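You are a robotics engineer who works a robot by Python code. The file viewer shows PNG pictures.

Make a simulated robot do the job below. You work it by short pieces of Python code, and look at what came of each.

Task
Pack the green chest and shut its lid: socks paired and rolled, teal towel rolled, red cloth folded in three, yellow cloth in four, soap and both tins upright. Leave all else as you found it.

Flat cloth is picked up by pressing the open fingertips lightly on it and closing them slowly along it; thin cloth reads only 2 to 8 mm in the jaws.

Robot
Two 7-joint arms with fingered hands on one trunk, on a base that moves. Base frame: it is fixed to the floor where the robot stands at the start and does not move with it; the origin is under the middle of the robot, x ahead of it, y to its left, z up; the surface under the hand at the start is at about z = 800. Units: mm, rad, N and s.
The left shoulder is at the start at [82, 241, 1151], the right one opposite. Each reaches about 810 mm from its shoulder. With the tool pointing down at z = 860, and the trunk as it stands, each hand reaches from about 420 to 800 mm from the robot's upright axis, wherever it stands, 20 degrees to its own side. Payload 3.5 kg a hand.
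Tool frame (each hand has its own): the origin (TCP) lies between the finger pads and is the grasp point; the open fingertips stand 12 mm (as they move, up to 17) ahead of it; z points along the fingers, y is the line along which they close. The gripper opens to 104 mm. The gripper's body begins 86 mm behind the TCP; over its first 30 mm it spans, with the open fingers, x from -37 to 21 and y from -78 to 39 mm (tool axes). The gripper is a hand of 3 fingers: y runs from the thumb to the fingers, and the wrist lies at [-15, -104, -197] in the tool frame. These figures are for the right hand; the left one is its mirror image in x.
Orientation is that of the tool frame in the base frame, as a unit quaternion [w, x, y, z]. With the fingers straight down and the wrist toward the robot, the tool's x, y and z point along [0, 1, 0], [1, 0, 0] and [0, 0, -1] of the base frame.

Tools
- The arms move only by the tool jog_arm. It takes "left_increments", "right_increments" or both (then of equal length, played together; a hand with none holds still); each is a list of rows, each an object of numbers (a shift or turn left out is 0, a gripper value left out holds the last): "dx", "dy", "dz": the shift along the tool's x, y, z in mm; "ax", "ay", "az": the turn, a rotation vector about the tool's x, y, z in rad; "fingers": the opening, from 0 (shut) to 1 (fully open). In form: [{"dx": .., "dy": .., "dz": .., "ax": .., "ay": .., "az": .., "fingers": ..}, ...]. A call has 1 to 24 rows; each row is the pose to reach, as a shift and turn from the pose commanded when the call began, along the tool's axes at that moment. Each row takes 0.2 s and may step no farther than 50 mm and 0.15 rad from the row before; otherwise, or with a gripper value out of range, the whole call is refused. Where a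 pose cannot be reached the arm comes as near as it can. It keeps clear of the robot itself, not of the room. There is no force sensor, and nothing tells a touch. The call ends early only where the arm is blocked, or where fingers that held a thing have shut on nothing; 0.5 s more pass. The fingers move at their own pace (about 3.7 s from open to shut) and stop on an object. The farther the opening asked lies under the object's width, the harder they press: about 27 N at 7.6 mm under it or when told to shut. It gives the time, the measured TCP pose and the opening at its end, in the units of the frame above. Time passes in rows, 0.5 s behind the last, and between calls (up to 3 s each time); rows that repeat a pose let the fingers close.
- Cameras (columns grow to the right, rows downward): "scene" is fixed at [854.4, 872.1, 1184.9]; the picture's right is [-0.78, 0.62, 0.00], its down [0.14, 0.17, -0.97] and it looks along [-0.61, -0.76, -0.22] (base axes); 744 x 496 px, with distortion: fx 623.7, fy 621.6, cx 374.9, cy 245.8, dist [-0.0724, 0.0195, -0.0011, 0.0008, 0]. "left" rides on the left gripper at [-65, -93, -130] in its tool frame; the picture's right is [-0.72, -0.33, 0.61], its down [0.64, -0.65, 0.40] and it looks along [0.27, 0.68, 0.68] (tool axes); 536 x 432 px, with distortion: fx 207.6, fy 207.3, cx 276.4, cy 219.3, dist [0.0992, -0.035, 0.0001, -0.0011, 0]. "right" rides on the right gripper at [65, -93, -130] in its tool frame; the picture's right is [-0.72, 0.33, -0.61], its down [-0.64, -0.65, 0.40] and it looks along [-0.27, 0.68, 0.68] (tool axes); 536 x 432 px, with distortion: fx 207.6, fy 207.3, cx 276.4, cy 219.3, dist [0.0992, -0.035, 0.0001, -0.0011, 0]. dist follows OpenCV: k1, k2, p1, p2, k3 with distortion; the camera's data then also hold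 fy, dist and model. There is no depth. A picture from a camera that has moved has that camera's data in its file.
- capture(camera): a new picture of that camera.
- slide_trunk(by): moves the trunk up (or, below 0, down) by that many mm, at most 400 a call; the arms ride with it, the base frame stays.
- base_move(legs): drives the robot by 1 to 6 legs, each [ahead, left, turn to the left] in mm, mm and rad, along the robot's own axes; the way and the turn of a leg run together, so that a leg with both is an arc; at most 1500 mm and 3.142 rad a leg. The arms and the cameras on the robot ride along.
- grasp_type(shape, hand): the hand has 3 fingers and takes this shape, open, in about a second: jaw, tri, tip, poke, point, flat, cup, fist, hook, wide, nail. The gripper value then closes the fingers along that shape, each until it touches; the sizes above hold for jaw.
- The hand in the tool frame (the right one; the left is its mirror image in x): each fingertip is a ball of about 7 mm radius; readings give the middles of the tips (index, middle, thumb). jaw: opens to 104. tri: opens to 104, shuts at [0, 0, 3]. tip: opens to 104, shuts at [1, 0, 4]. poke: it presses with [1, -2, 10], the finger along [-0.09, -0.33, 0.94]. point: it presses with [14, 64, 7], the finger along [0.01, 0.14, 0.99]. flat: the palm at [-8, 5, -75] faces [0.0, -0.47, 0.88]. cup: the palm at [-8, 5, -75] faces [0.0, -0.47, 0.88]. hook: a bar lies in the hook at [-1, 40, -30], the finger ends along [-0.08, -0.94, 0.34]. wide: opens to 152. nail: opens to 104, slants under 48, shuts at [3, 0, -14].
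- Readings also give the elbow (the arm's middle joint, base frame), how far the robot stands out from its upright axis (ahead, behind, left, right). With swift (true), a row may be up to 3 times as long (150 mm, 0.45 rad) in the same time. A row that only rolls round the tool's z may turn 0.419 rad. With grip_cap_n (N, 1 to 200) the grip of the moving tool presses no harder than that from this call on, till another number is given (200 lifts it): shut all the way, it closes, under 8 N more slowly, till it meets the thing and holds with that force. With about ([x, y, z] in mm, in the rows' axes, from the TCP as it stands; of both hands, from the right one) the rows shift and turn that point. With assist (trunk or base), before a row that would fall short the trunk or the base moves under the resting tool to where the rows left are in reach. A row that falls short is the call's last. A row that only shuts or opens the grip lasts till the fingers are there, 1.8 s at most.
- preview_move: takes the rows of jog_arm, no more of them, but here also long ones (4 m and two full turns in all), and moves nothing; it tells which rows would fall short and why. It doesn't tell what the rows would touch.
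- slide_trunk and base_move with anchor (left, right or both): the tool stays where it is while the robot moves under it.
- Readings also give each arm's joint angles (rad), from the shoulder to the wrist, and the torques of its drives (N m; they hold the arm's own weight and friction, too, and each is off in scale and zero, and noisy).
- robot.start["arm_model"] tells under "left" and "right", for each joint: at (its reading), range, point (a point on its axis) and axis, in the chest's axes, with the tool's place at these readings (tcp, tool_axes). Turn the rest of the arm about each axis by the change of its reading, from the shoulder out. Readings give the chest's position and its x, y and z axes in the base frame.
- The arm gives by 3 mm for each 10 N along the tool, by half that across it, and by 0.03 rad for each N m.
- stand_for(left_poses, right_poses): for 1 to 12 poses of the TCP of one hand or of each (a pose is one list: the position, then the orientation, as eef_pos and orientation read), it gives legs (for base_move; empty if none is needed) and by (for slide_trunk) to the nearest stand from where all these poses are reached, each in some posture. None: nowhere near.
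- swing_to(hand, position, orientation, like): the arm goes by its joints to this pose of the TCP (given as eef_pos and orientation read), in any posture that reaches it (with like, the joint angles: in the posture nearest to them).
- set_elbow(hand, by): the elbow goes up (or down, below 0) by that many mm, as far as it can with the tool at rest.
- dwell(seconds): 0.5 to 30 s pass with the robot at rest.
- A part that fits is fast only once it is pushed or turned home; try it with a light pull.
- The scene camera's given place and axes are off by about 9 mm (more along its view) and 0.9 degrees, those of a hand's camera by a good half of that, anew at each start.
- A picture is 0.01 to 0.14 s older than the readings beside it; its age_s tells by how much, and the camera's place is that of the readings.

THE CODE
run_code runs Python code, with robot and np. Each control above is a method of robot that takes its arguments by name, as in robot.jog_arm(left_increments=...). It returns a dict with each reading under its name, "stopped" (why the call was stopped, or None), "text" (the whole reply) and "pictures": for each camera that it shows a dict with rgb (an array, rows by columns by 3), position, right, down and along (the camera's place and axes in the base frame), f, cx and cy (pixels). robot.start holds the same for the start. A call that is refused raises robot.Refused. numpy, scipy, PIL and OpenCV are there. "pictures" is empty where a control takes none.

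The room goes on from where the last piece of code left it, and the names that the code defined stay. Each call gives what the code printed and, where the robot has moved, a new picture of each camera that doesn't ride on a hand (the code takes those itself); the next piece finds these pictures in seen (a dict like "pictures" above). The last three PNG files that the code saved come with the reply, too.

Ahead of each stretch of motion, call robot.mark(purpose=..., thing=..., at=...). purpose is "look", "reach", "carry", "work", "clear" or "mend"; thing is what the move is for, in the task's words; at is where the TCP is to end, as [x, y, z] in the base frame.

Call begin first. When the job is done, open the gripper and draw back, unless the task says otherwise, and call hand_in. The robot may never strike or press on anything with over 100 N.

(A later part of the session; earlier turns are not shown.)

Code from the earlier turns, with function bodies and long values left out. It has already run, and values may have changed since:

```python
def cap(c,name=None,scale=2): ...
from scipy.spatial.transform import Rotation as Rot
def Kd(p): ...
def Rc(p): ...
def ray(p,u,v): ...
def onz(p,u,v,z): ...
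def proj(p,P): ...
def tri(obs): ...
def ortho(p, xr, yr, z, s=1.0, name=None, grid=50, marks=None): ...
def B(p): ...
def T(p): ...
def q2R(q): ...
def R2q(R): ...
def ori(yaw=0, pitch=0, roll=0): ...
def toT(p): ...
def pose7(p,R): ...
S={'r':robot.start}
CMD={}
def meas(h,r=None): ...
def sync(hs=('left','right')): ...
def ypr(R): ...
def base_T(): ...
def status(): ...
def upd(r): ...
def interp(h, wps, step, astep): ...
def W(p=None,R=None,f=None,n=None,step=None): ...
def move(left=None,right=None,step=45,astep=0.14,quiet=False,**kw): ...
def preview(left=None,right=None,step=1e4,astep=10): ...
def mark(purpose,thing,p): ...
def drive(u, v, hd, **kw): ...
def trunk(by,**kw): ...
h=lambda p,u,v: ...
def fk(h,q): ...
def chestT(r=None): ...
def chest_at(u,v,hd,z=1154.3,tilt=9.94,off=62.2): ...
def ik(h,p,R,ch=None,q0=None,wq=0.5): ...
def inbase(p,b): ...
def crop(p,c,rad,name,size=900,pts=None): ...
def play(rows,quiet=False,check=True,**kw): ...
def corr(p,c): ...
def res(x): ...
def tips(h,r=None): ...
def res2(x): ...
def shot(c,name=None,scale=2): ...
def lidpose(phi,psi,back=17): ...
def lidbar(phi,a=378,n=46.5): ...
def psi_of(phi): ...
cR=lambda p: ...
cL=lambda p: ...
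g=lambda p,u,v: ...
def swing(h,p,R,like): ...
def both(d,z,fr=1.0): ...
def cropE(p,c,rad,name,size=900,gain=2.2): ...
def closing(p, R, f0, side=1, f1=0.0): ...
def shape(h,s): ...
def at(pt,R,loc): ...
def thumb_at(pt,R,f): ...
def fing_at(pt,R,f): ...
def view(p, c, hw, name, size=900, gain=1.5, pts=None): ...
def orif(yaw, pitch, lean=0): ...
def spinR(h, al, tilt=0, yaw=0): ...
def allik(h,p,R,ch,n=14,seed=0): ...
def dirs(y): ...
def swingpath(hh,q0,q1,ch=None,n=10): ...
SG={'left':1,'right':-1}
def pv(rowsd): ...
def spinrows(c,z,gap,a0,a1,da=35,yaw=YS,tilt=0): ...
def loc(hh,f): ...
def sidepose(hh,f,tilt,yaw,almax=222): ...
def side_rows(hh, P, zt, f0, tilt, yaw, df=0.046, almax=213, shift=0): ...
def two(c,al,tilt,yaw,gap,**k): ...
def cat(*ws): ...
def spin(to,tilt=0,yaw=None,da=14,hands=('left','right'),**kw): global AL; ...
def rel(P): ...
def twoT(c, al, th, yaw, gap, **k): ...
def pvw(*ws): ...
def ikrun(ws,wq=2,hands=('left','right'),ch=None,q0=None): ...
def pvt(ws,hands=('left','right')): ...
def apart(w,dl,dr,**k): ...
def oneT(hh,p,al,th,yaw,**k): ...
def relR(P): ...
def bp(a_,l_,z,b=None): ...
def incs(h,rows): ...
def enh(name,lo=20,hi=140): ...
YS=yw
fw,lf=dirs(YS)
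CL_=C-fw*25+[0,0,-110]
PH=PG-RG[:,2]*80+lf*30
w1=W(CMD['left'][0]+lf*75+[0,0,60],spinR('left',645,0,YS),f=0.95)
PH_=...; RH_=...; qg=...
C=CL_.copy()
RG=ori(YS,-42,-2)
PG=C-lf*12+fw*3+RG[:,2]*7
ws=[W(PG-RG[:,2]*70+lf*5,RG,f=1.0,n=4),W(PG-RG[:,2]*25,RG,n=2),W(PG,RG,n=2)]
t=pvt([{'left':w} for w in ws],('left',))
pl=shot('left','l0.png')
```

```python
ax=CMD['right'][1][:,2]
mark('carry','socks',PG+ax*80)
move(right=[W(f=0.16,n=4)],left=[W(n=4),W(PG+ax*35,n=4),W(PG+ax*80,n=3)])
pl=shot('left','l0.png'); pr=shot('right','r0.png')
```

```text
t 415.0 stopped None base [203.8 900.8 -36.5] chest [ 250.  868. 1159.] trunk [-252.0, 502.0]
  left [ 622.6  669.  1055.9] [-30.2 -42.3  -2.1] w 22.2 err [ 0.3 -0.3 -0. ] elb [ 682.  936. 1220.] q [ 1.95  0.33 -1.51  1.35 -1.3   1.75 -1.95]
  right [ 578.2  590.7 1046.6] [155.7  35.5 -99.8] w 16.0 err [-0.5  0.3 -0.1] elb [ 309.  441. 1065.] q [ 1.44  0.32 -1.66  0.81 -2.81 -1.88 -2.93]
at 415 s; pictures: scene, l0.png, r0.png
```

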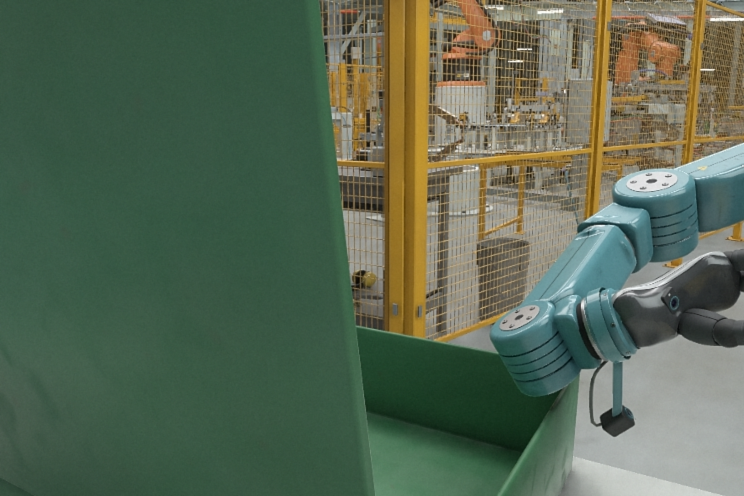

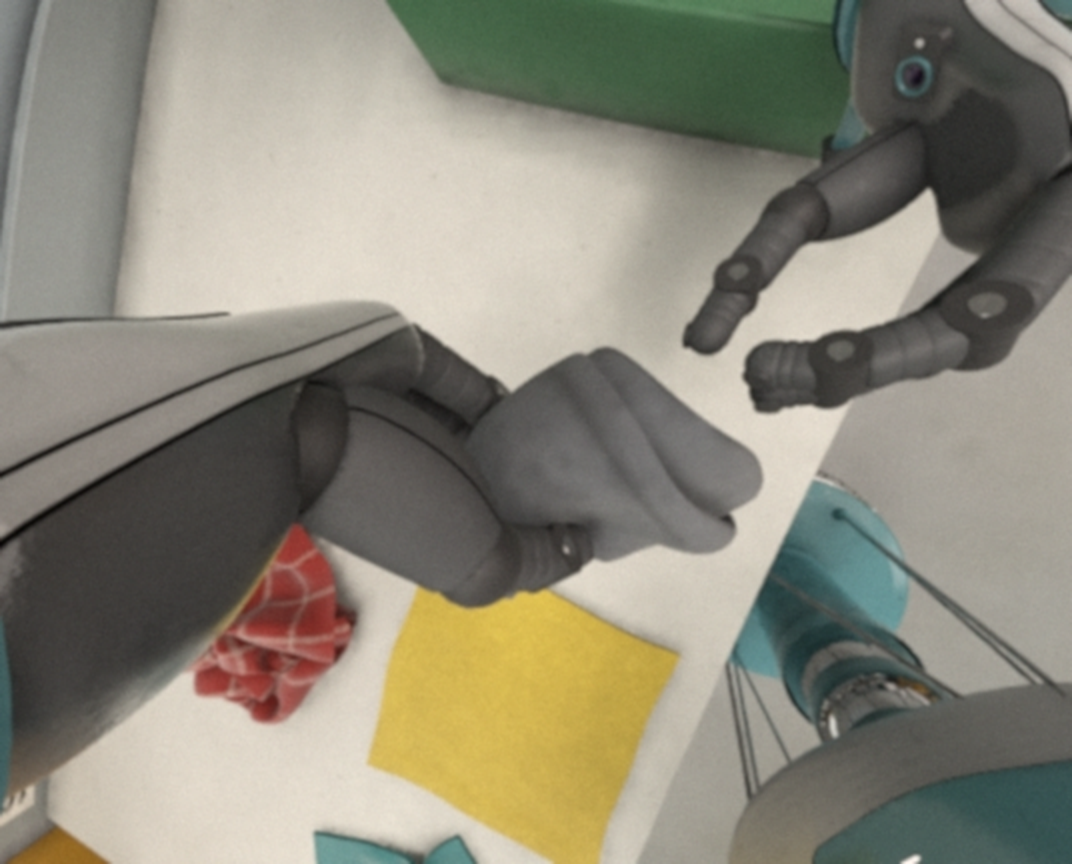

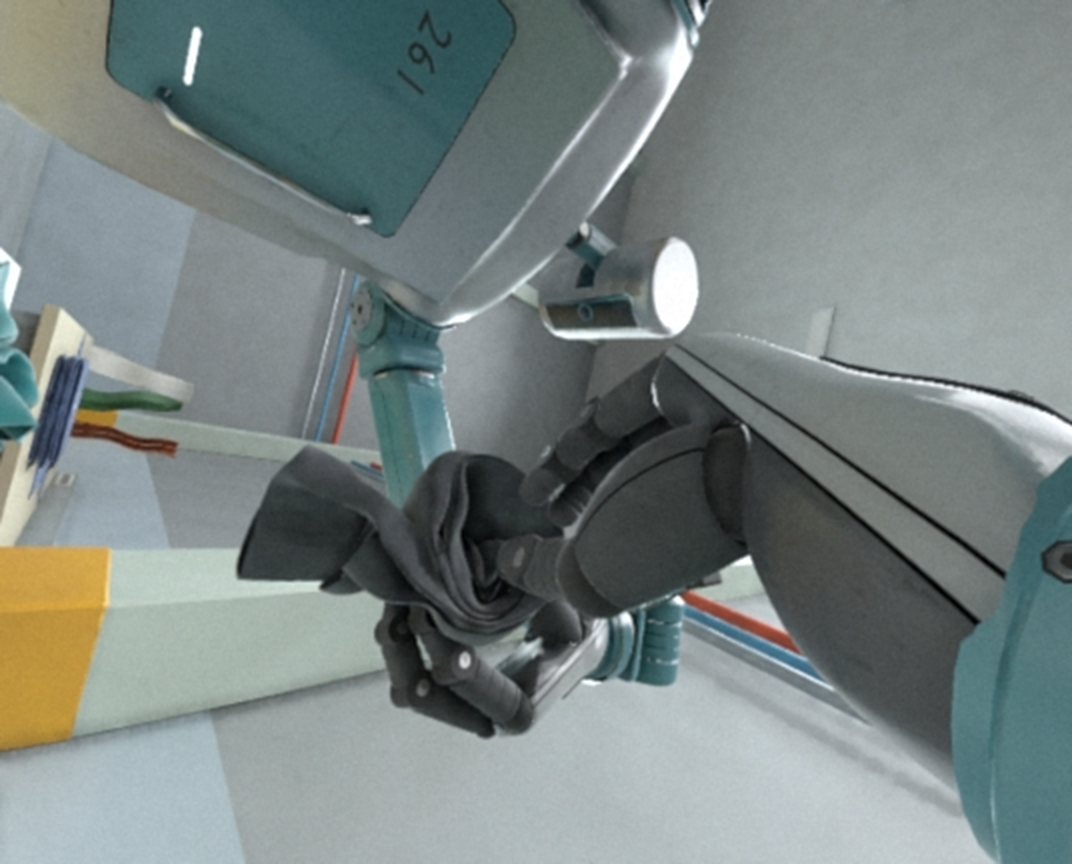

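```python
P3=np.array([560.,570,1135]);YS=-36.
mark('clear','socks',P3)
move(right=[oneT('right',[570,580,1090],650,4,YS,n=4),oneT('right',P3,605,0,YS,n=6)],left=[W([680,770,1075],ori(-22,-5,0),n=10)]);AL=605
spin(345,hands=('right',),da=20)
ws=[oneT('right',P3,295,-5,YS),oneT('right',P3+[0,0,-10],255,-25,YS),oneT('right',P3+[-10,-20,-30],215,-55,YS),W([540,520,1080],ori(-25,5,5),f=0.5)]
print(pvt([{'right':w} for w in ws],('right',)))
move(right=ws)
pl=shot('left','l0.png'); pr=shot('right','r0.png')
```

```text
t 418.2 stopped None base [203.8 900.8 -36.5] chest [ 251.  868. 1158.] trunk [-252.0, 502.0]
  left [ 679.7  770.3 1075.1] [-21.8  -5.   -0.3] w 17.6 err [-0.3  0.3  0.1] elb [ 698. 1078. 1244.] q [ 2.13  0.79 -1.56  2.14 -1.74  1.68 -1.57]
  right [ 559.   570.6 1135.2] [-35.9  65.   90. ] w 16.0 err [-1.   0.6  0.2] elb [ 158.  365. 1111.] q [ 1.55  0.9  -1.73  1.85 -2.09 -0.88 -2.24]
t 421.3 stopped None base [203.8 900.8 -36.5] chest [ 250.  868. 1159.] trunk [-252.0, 502.0]
  left [ 679.5  770.  1075.1] [-21.9  -5.   -0.1] w 17.6 err [-0.5  0.   0.1] elb [ 698. 1078. 1245.] q [ 2.13  0.79 -1.56  2.14 -1.74  1.67 -1.57]
  right [ 559.7  569.9 1135.9] [144.1  15.2 -90.3] w 16.0 err [-0.3 -0.1  0.9] elb [ 263.  397. 1195.] q [ 1.94  0.53 -2.08  1.18  0.46  1.7  -0.07]
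right ang err 0.4
right hand would fall short: row 4 (row 4: joint 3, 7 at its end (1 is at the shoulder); short by 35.0 mm and 
PREVIEW (N=25,k=2): right hand would fall short: row 11, 12, 13 (row 11: joint 3, 7 at its end (1 is at the shoulder); short by 11.0 mm and 0.192 rad; another posture of the arm reaches the last pose; with assist the robot looks for a place from which the rows are in reach)
right fingertips at the last pose, as now bent (base frame): [[347.0, 677.0, 1078.0], [347.0, 660.0, 1077.0], [316.0, 674.0, 1076.0]]
Traceback (most recent call last):
  File "code175", line 7, in <module>
    move(right=ws)
    ~~~~^^^^^^^^^^
  File "code4", line 69, in move
    return play(rows,quiet,**kw)
  File "code17", line 12, in play
    print('PREVIEW (N=%d,k=%d):'%(N,k),t);raise RuntimeError('would fall short')
                                          ^^^^^^^^^^^^^^^^^^^^^^^^^^^^^^^^^^^^^^
RuntimeError: would fall short
at 421 s; pictures: scene
```

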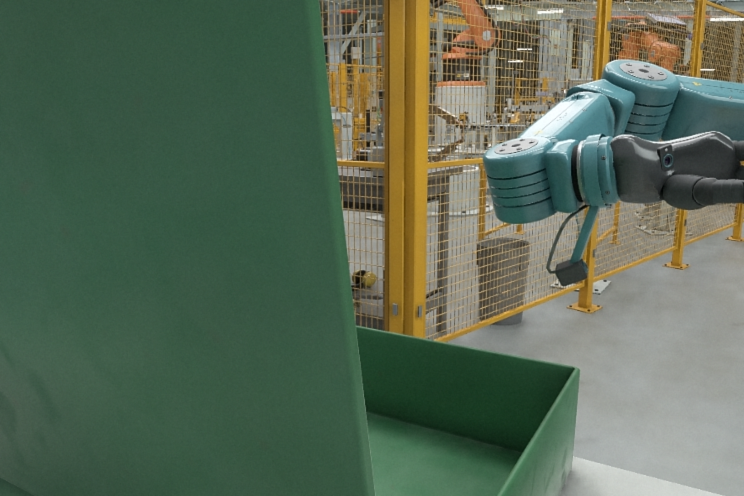

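```python
PH=np.array([510.,490,1090]);RH=ori(-10,5,5)
qg,e,_=ik('right',PH,RH,None,[1.9,0.7,-1.5,1.8,1.2,-1.3,0.8],wq=3);print(qg.round(2),e)
swingpath('right',S['r']['right_joint angles'],qg,n=8)
```

```text
[ 1.92  0.95 -1.36  2.09  1.42 -1.22  0.77] 0.025280307295915332
0.0 tcp [ 560.  570. 1136.] cam [ 542.  422. 1048.] wr [ 528.  349. 1122.] fing [ 513.  604. 1152.]
0.1 tcp [ 616.  566. 1164.] cam [ 547.  441. 1067.] wr [ 521.  365. 1135.] fing [ 582.  609. 1189.]
0.2 tcp [ 658.  548. 1186.] cam [ 545.  459. 1090.] wr [ 512.  382. 1152.] fing [ 641.  593. 1222.]
0.4 tcp [ 683.  524. 1194.] cam [ 537.  478. 1115.] wr [ 499.  398. 1172.] fing [ 684.  564. 1239.]
0.5 tcp [ 688.  503. 1187.] cam [ 522.  496. 1141.] wr [ 483.  414. 1194.] fing [ 708.  533. 1236.]
0.6 tcp [ 674.  490. 1168.] cam [ 503.  514. 1167.] wr [ 464.  430. 1216.] fing [ 709.  508. 1213.]
0.8 tcp [ 638.  486. 1141.] cam [ 479.  531. 1189.] wr [ 440.  446. 1238.] fing [ 686.  493. 1177.]
0.9 tcp [ 583.  488. 1113.] cam [ 450.  547. 1206.] wr [ 414.  463. 1258.] fing [ 639.  486. 1135.]
1.0 tcp [ 510.  490. 1090.] cam [ 416.  561. 1217.] wr [ 385.  479. 1275.] fing [ 569.  480. 1095.]
at 421 s; pictures: none, as the robot has not moved
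```

```python
status()
```

```text
t 421.3 stopped None base [203.8 900.8 -36.5] chest [ 250.  868. 1159.] trunk [-252.0, 502.0]
  left [ 679.5  770.  1075.1] [-21.9  -5.   -0.1] w 17.6 err [-0.5  0.   0.1] elb [ 698. 1078. 1245.] q [ 2.13  0.79 -1.56  2.14 -1.74  1.67 -1.57]
  right [ 559.7  569.9 1135.9] [144.1  15.2 -90.3] w 16.0 err [-0.3 -0.1  0.9] elb [ 263.  397. 1195.] q [ 1.94  0.53 -2.08  1.18  0.46  1.7  -0.07]
at 421 s; pictures: none, as the robot has not moved
```

```python
mark('clear','socks',[510,490,1090])
swing('right',[510,490,1090],ori(-10,5,5),[1.92,0.95,-1.36,2.09,1.42,-1.22,0.77])
pl=shot('left','l.png');pr=shot('right','r.png')
# where hands would be after the drive
def after(p,b1,b0=None):
    b0=base_T() if b0 is None else b0
    Rz=Rot.from_euler('z',b1[2]-b0[2],degrees=True).as_matrix()
    return np.array([b1[0],b1[1],0])+Rz@(np.array(p)-np.array([b0[0],b0[1],0]))
for h in SG: print(h,after(meas(h)[0],(200,560,-30)).round())
```

```text
goal [ 1.92  0.95 -1.36  2.09  1.42 -1.22  0.77] 0.0 path [[658.0, 548.0, 1186.0], [689.0, 503.0, 1187.0], [638.0, 486.0, 1141.0]]
t 425.3 stopped None base [203.8 900.8 -36.5] chest [ 251.  868. 1157.] trunk [-252.0, 502.0]
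  left [ 679.9  770.1 1075. ] [-21.8  -5.1  -0.2] w 17.6 err [-0.1  0.1 -0. ] elb [ 698. 1078. 1244.] q [ 2.14  0.79 -1.56  2.14 -1.74  1.68 -1.57]
  right [ 509.7  490.2 1090.1] [-9.8  5.1  5. ] w 16.4 err [0. 0. 0.] elb [ 143.  363. 1192.] q [ 1.9   0.95 -1.32  2.09  1.42 -1.24  0.76]
left [ 688.  484. 1075.]
right [ 551.  187. 1090.]
at 425 s; pictures: scene, l.png, r.png
```

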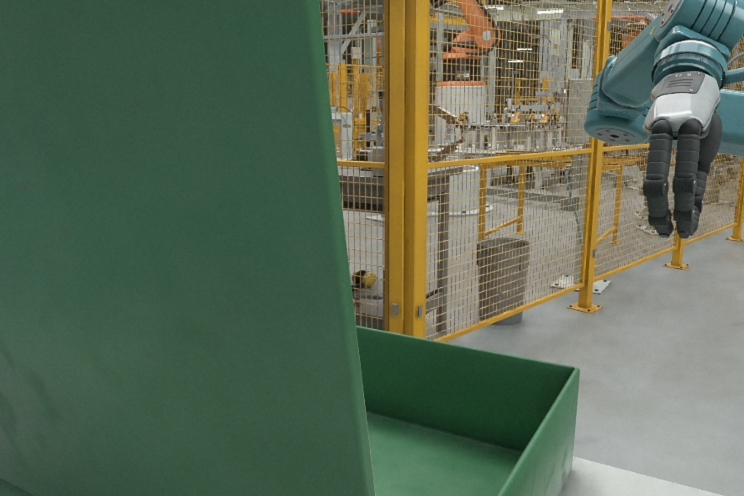

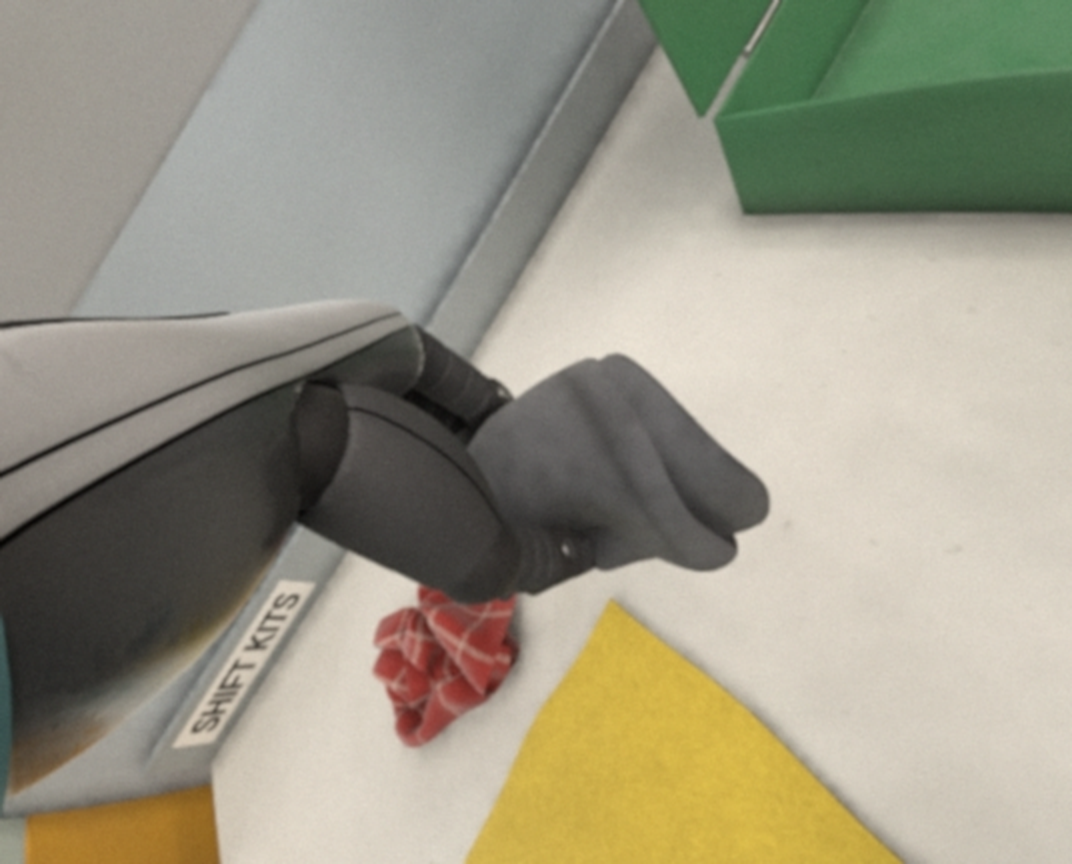

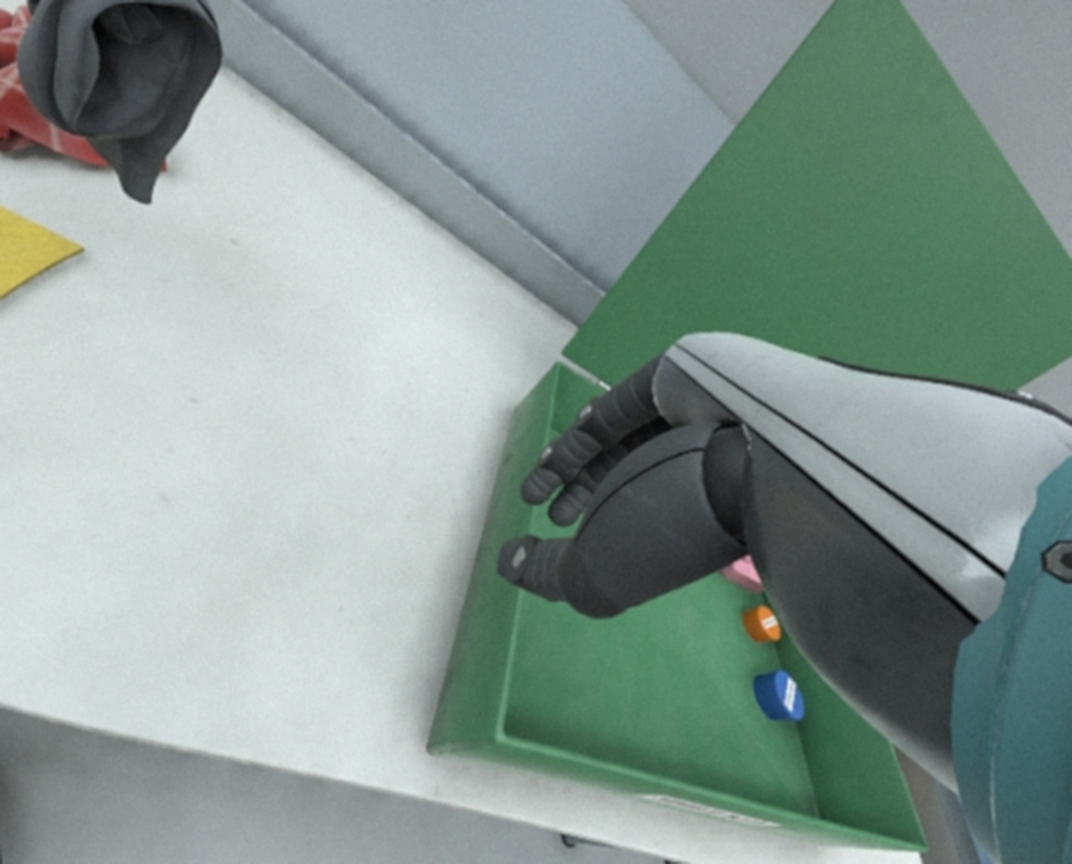

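```python
mark('carry','rolled socks',[688,484,1075])
drive(200,560,-30)
pl=shot('left','l.png');pr=shot('right','r.png');ps=shot('scene','s.png')
```

```text
t 437.4 stopped None base [194.3 564.9 -29.9] chest [ 246.  532. 1157.] trunk [-251.0, 503.0]
  left [ 682.9  484.6 1075.1] [-15.2  -5.1  -0. ] w 17.6 err [0. 0. 0.] elb [ 665.  793. 1244.] q [ 2.14  0.79 -1.56  2.14 -1.74  1.68 -1.57]
  right [ 546.9  186.5 1090. ] [-3.2  5.1  5.1] w 16.4 err [0. 0. 0.] elb [ 198.   18. 1192.] q [ 1.9   0.95 -1.32  2.09  1.42 -1.24  0.76]
at 437 s; pictures: scene, l.png, r.png, s.png
```

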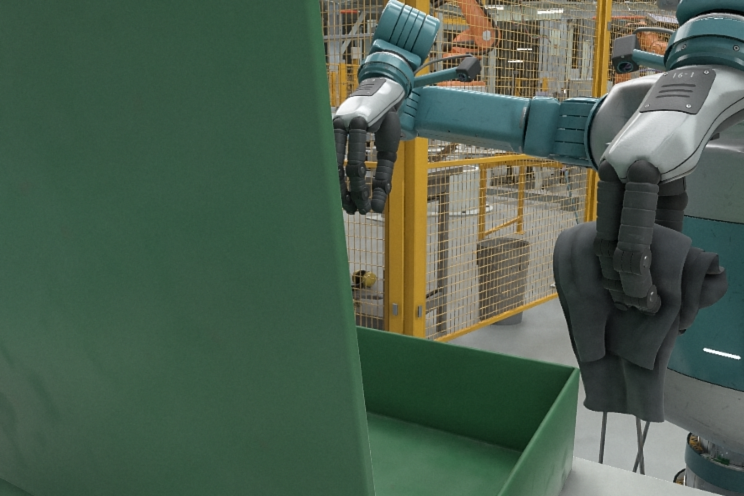

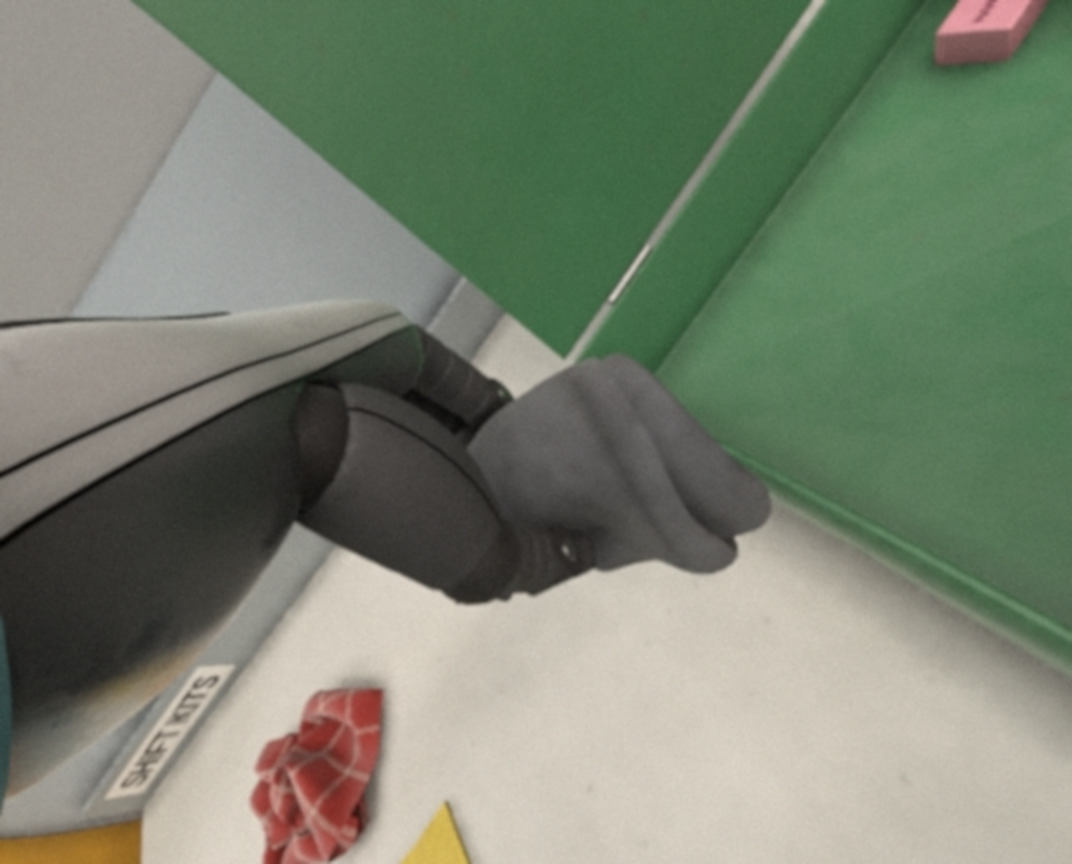

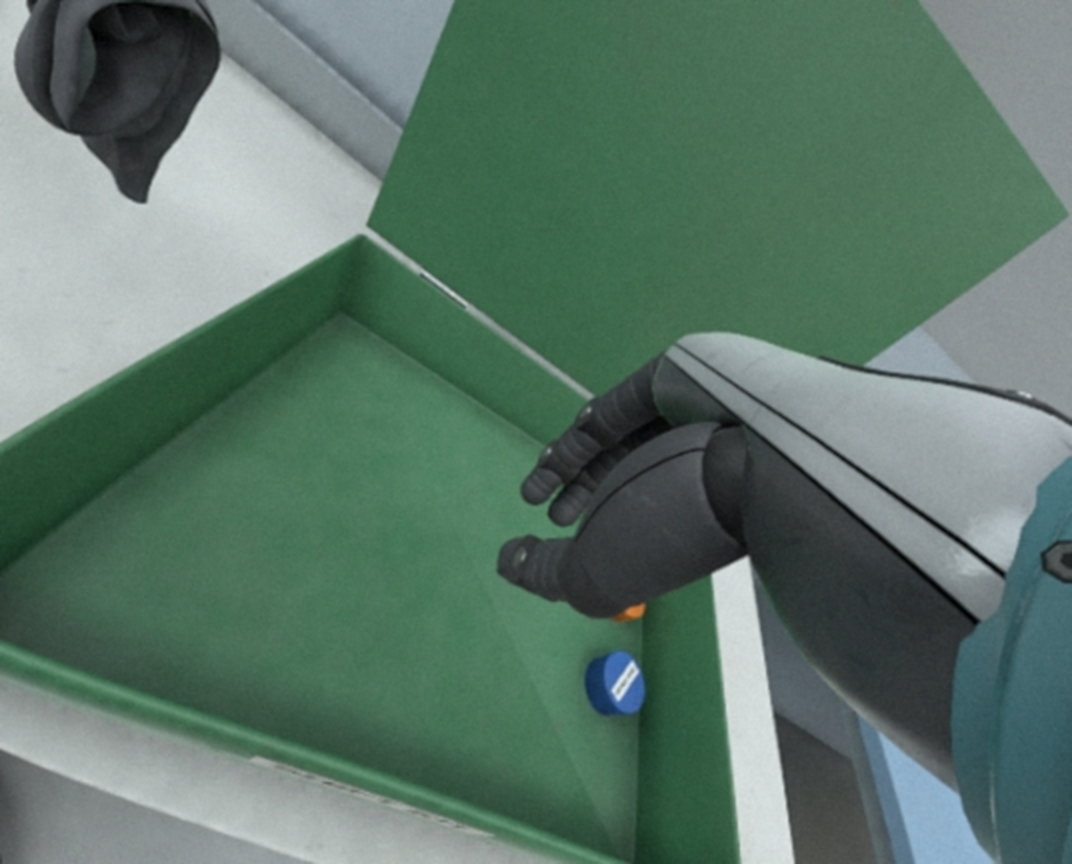

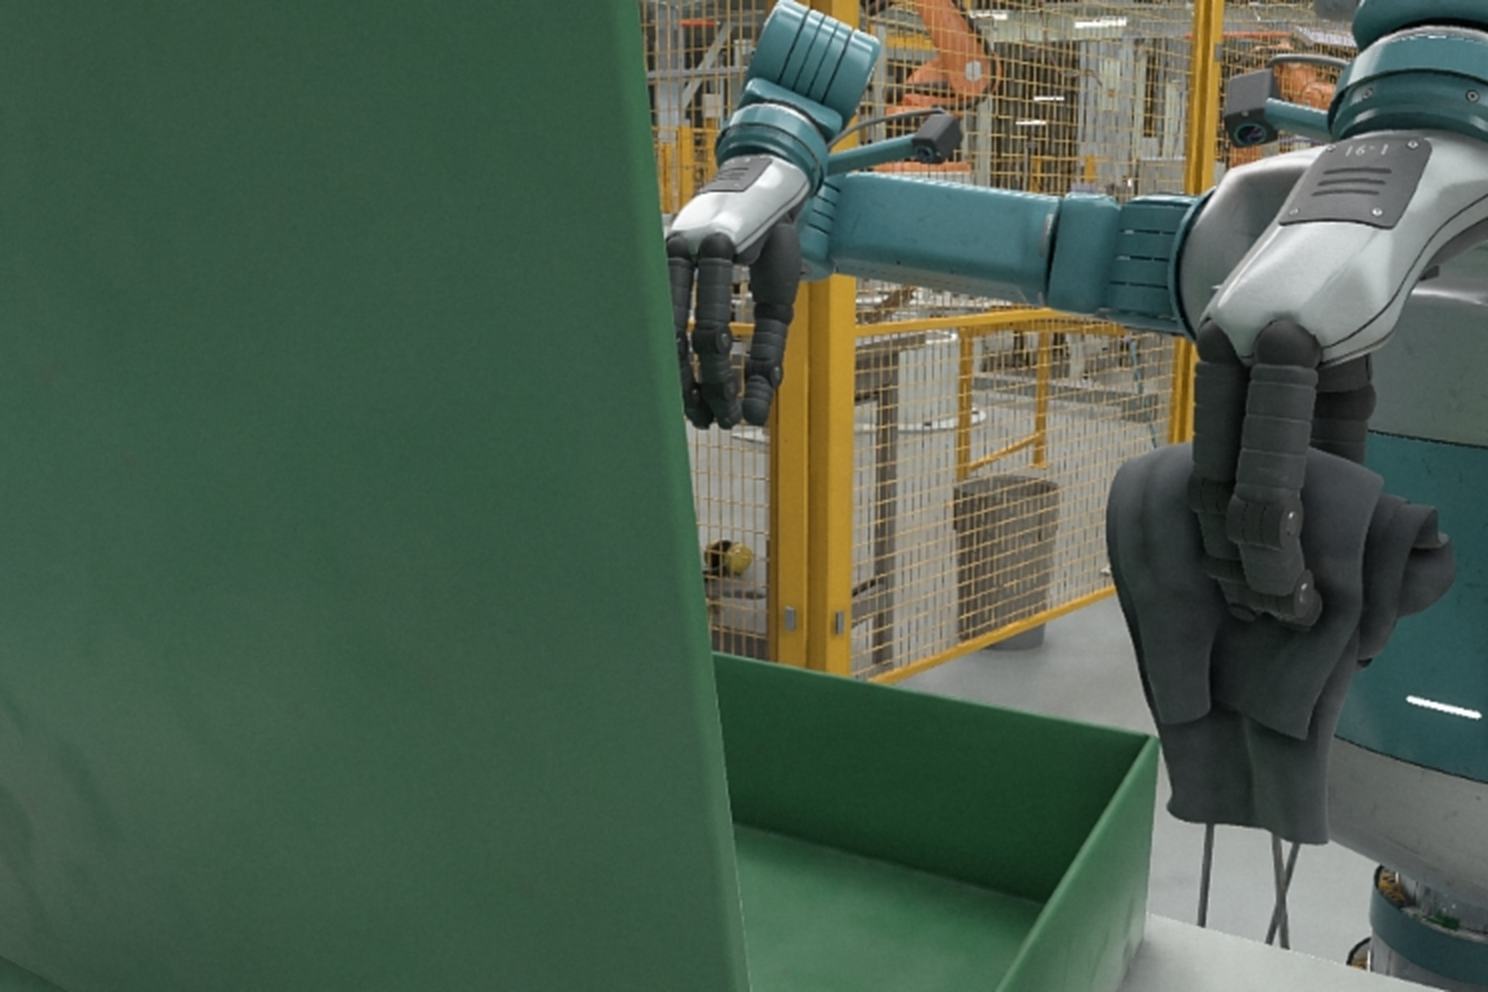

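```python
ws=[{'left':W([700,400,1060],ori(-8,0,0))},{'left':W([725,338,1000],ori(-3,8,0))},{'left':W([745,332,905],ori(0,16,0))},{'left':W([775,332,868],ori(0,22,0))},{'left':W([820,332,840],ori(0,26,0))}]
ikrun(ws,hands=('left',))
print(pvt(ws,('left',)))
ortho(pr,(440,950),(-150,450),806,1.5,'a.png',marks=[(820,332)])
fn=view(ps,[683,485,1060],110,'b.png',gain=1.8,pts=[[683,485,1075],[683,485,1045],[683,485,1000]])
```

```text
left [ 2.09  0.49 -1.63  1.9  -1.88  1.7  -1.4 ] 0.0 elb [ 669.  700. 1249.] wr [ 599.  430. 1257.] cam [ 599.  349. 1190.]
left [ 1.98  0.26 -1.77  1.69 -2.1   1.66 -1.26] 0.0 elb [ 661.  629. 1219.] wr [ 595.  360. 1181.] cam [ 612.  279. 1116.]
left [ 1.81  0.17 -1.94  1.6  -2.36  1.62 -1.07] 0.0 elb [ 656.  601. 1163.] wr [ 590.  347. 1066.] cam [ 620.  267. 1004.]
left [ 1.73  0.13 -2.04  1.49 -2.5   1.57 -1.01] 0.0 elb [ 652.  593. 1138.] wr [ 604.  347. 1012.] cam [640. 267. 954.]
left [ 1.66  0.1  -2.11  1.3  -2.59  1.45 -1.02] 0.0 elb [ 646.  587. 1115.] wr [640. 347. 971.] cam [679. 267. 916.]
every row is in reach
at 437 s; pictures: scene, a.png, b.png
```

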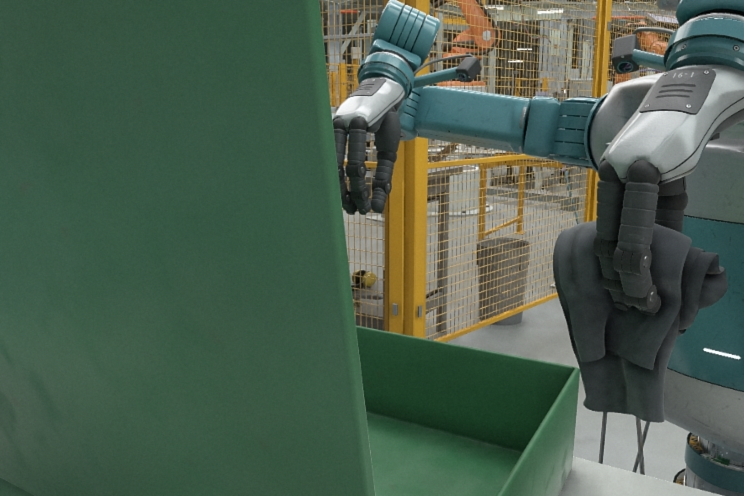

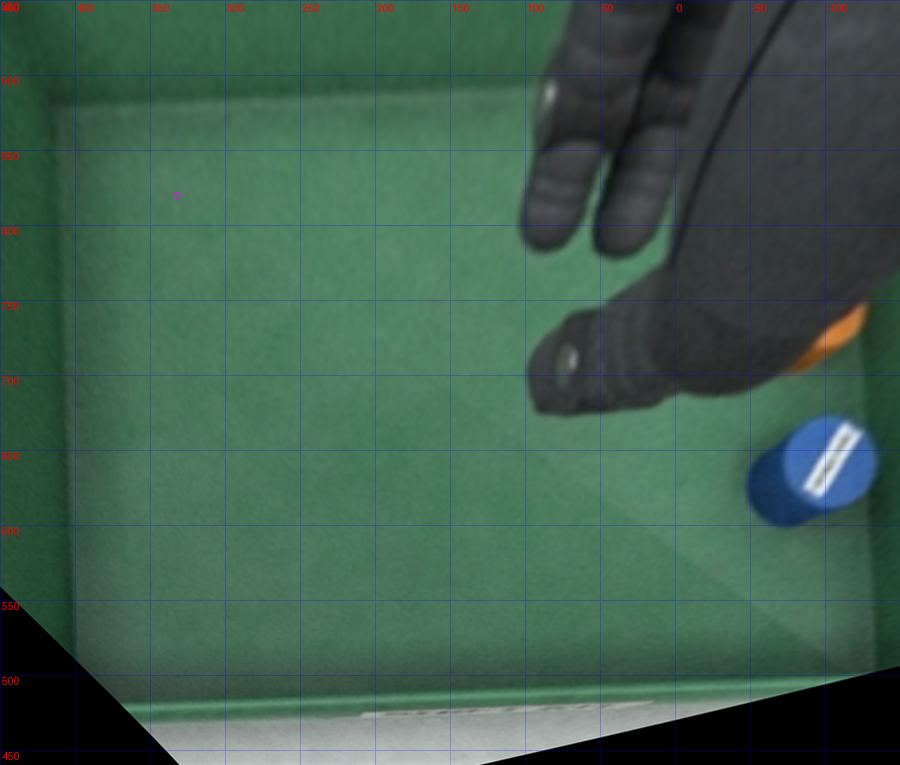

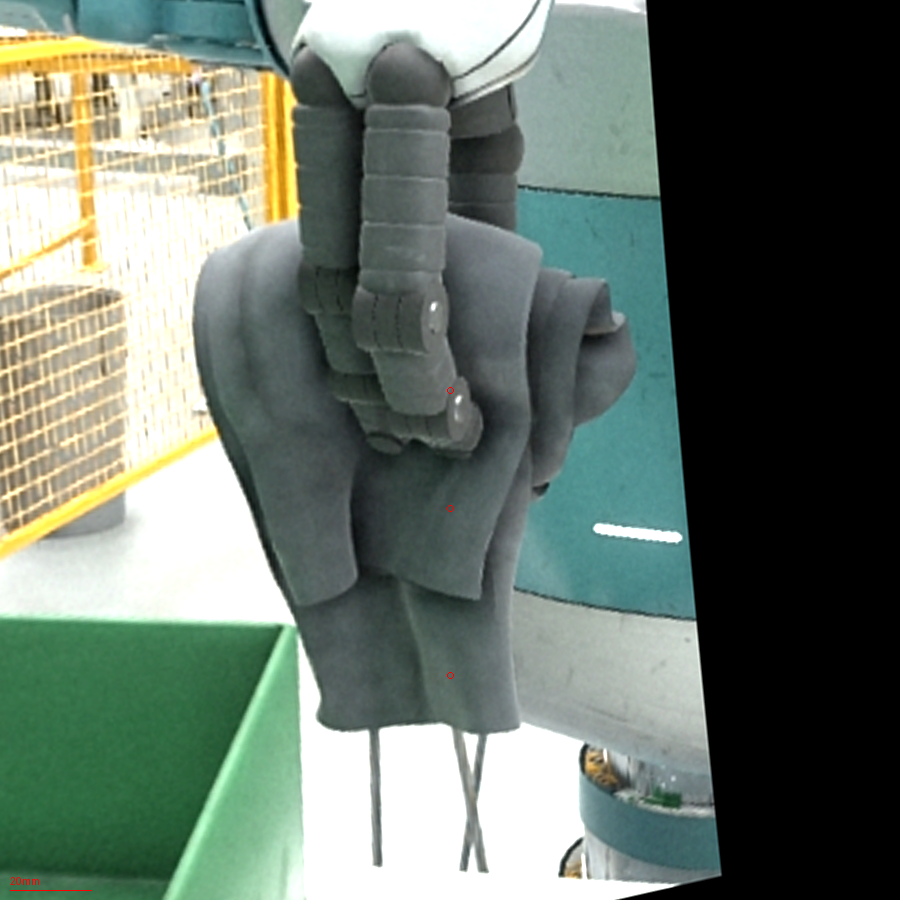

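```python
mark('carry','rolled socks',[820,335,839])
move(left=[W([700,400,1060],ori(-8,0,0)),W([725,340,1000],ori(-3,8,0)),W([742,335,905],ori(1,16,0),step=35),W([772,335,868],ori(1,22,0),step=15),W([820,335,839],ori(2,27,0),step=12)])
pl=shot('left','l.png');pr=shot('right','r.png')
fn=view(pr,[810,335,840],110,'b.png',gain=1.8)
```

```text
t 440.9 stopped None base [194.3 564.9 -29.9] chest [ 246.  532. 1157.] trunk [-251.0, 503.0]
  left [819.8 334.6 839.7] [ 1.8 27.  -0.2] w 17.6 err [-0.2 -0.4  0.7] elb [ 645.  584. 1113.] q [ 1.66  0.09 -2.12  1.29 -2.59  1.48 -0.99]
  right [ 547.2  186.6 1089.9] [-3.2  5.2  5. ] w 16.4 err [ 0.3  0.1 -0.1] elb [ 198.   18. 1192.] q [ 1.9   0.95 -1.32  2.09  1.42 -1.24  0.76]
at 441 s; pictures: scene, l.png, r.png, b.png
```

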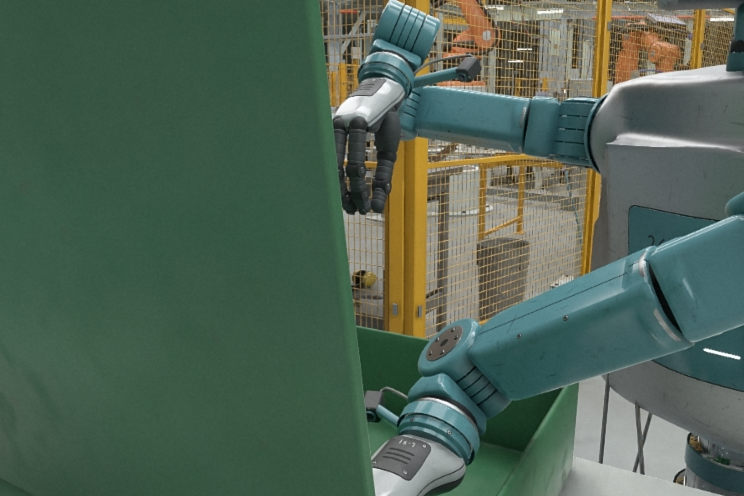

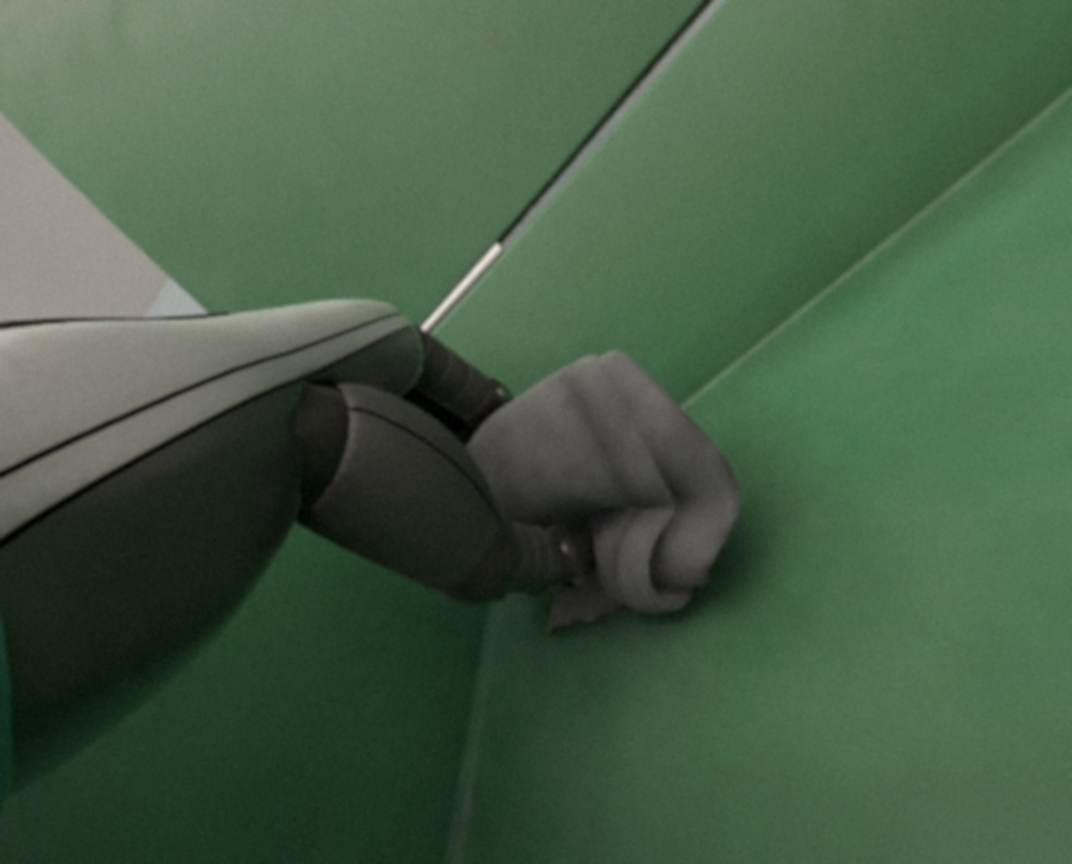

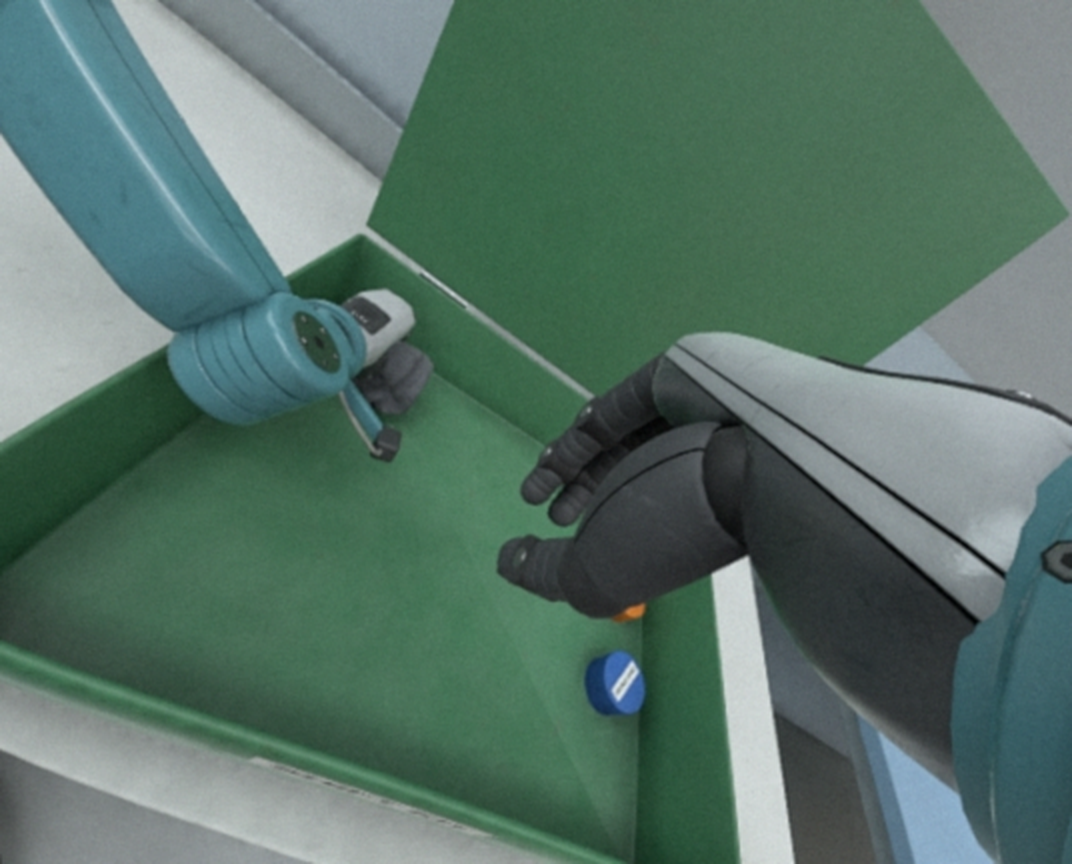

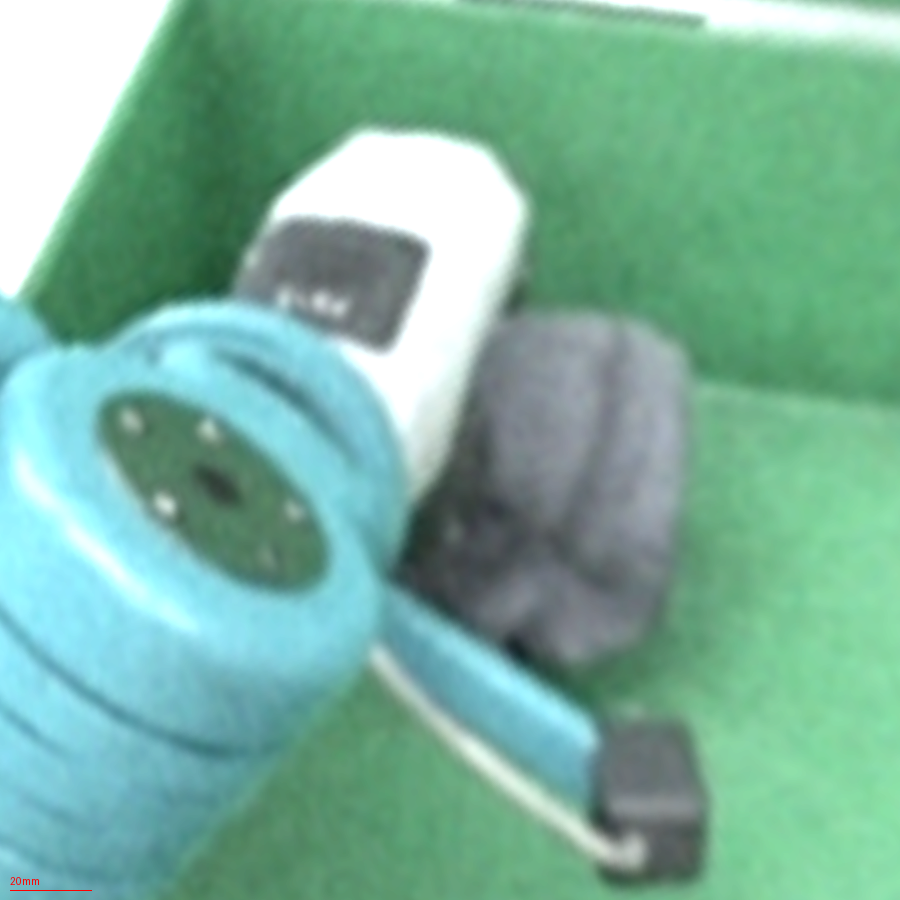

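```python
mark('clear','rolled socks',[820,335,841])
move(left=[W([821,335,840],ori(2,26,0),f=0.45,n=6),W([820,335,842],ori(2,23,0),f=0.7,n=6)])
pl=shot('left','l.png');pr=shot('right')
fn=view(pr,[810,335,840],110,'b.png',gain=1.8)
```

```text
t 443.6 stopped None base [194.3 564.9 -29.9] chest [ 246.  532. 1157.] trunk [-251.0, 503.0]
  left [819.7 334.6 842.4] [ 2.  23.   0.1] w 72.5 err [-0.3 -0.4  0.4] elb [ 647.  587. 1119.] q [ 1.67  0.11 -2.08  1.28 -2.52  1.44 -1.04]
  right [ 547.2  186.5 1089.9] [-3.2  5.2  5. ] w 16.4 err [ 0.3 -0.  -0.1] elb [ 198.   18. 1192.] q [ 1.9   0.95 -1.32  2.09  1.42 -1.24  0.76]
at 444 s; pictures: scene, l.png, b.png
```

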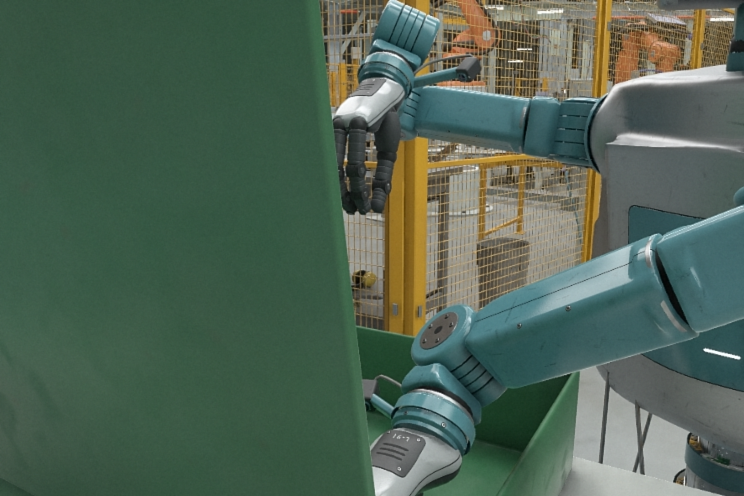

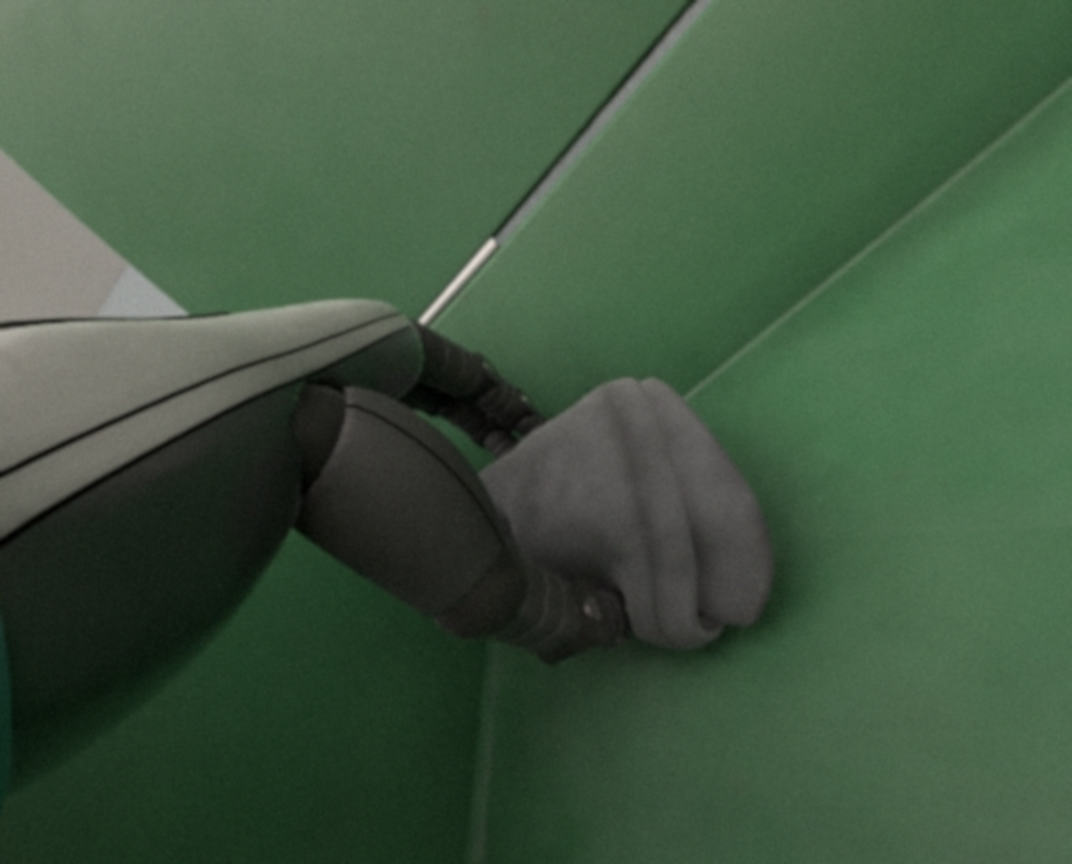

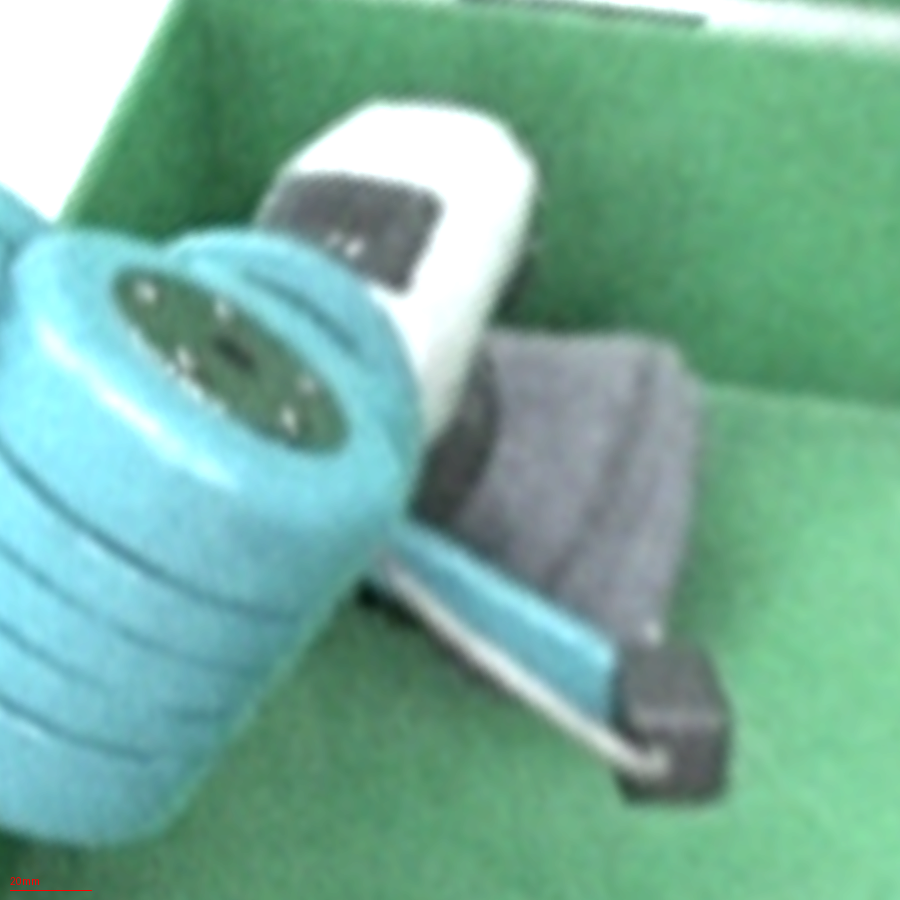

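```python
mark('clear','rolled socks',[700,340,1050])
move(left=[W([811,335,850],ori(2,19,0),f=0.9,n=4),W([796,335,885],ori(2,16,0),n=3),W([760,337,960],ori(0,10,0)),W([700,350,1050],ori(-6,0,0))])
pl=shot('left','l.png');pr=shot('right')
fn=view(pr,[815,335,830],110,'b.png',gain=1.8)
fn=view(pl,[815,335,830],110,'a.png',gain=1.8)
```

```text
t 446.5 stopped None base [194.3 564.9 -29.9] chest [ 246.  532. 1157.] trunk [-251.0, 503.0]
  left [ 699.8  350.4 1050.7] [-6.2 -0.  -0.3] w 94.8 err [-0.2  0.4  0.7] elb [ 659.  650. 1248.] q [ 2.08  0.32 -1.67  1.71 -1.89  1.67 -1.38]
  right [ 547.3  186.4 1089.7] [-3.2  5.1  5.1] w 16.4 err [ 0.4 -0.  -0.3] elb [ 198.   18. 1192.] q [ 1.9   0.95 -1.32  2.09  1.42 -1.24  0.76]
at 447 s; pictures: scene, l.png, b.png, a.png
```

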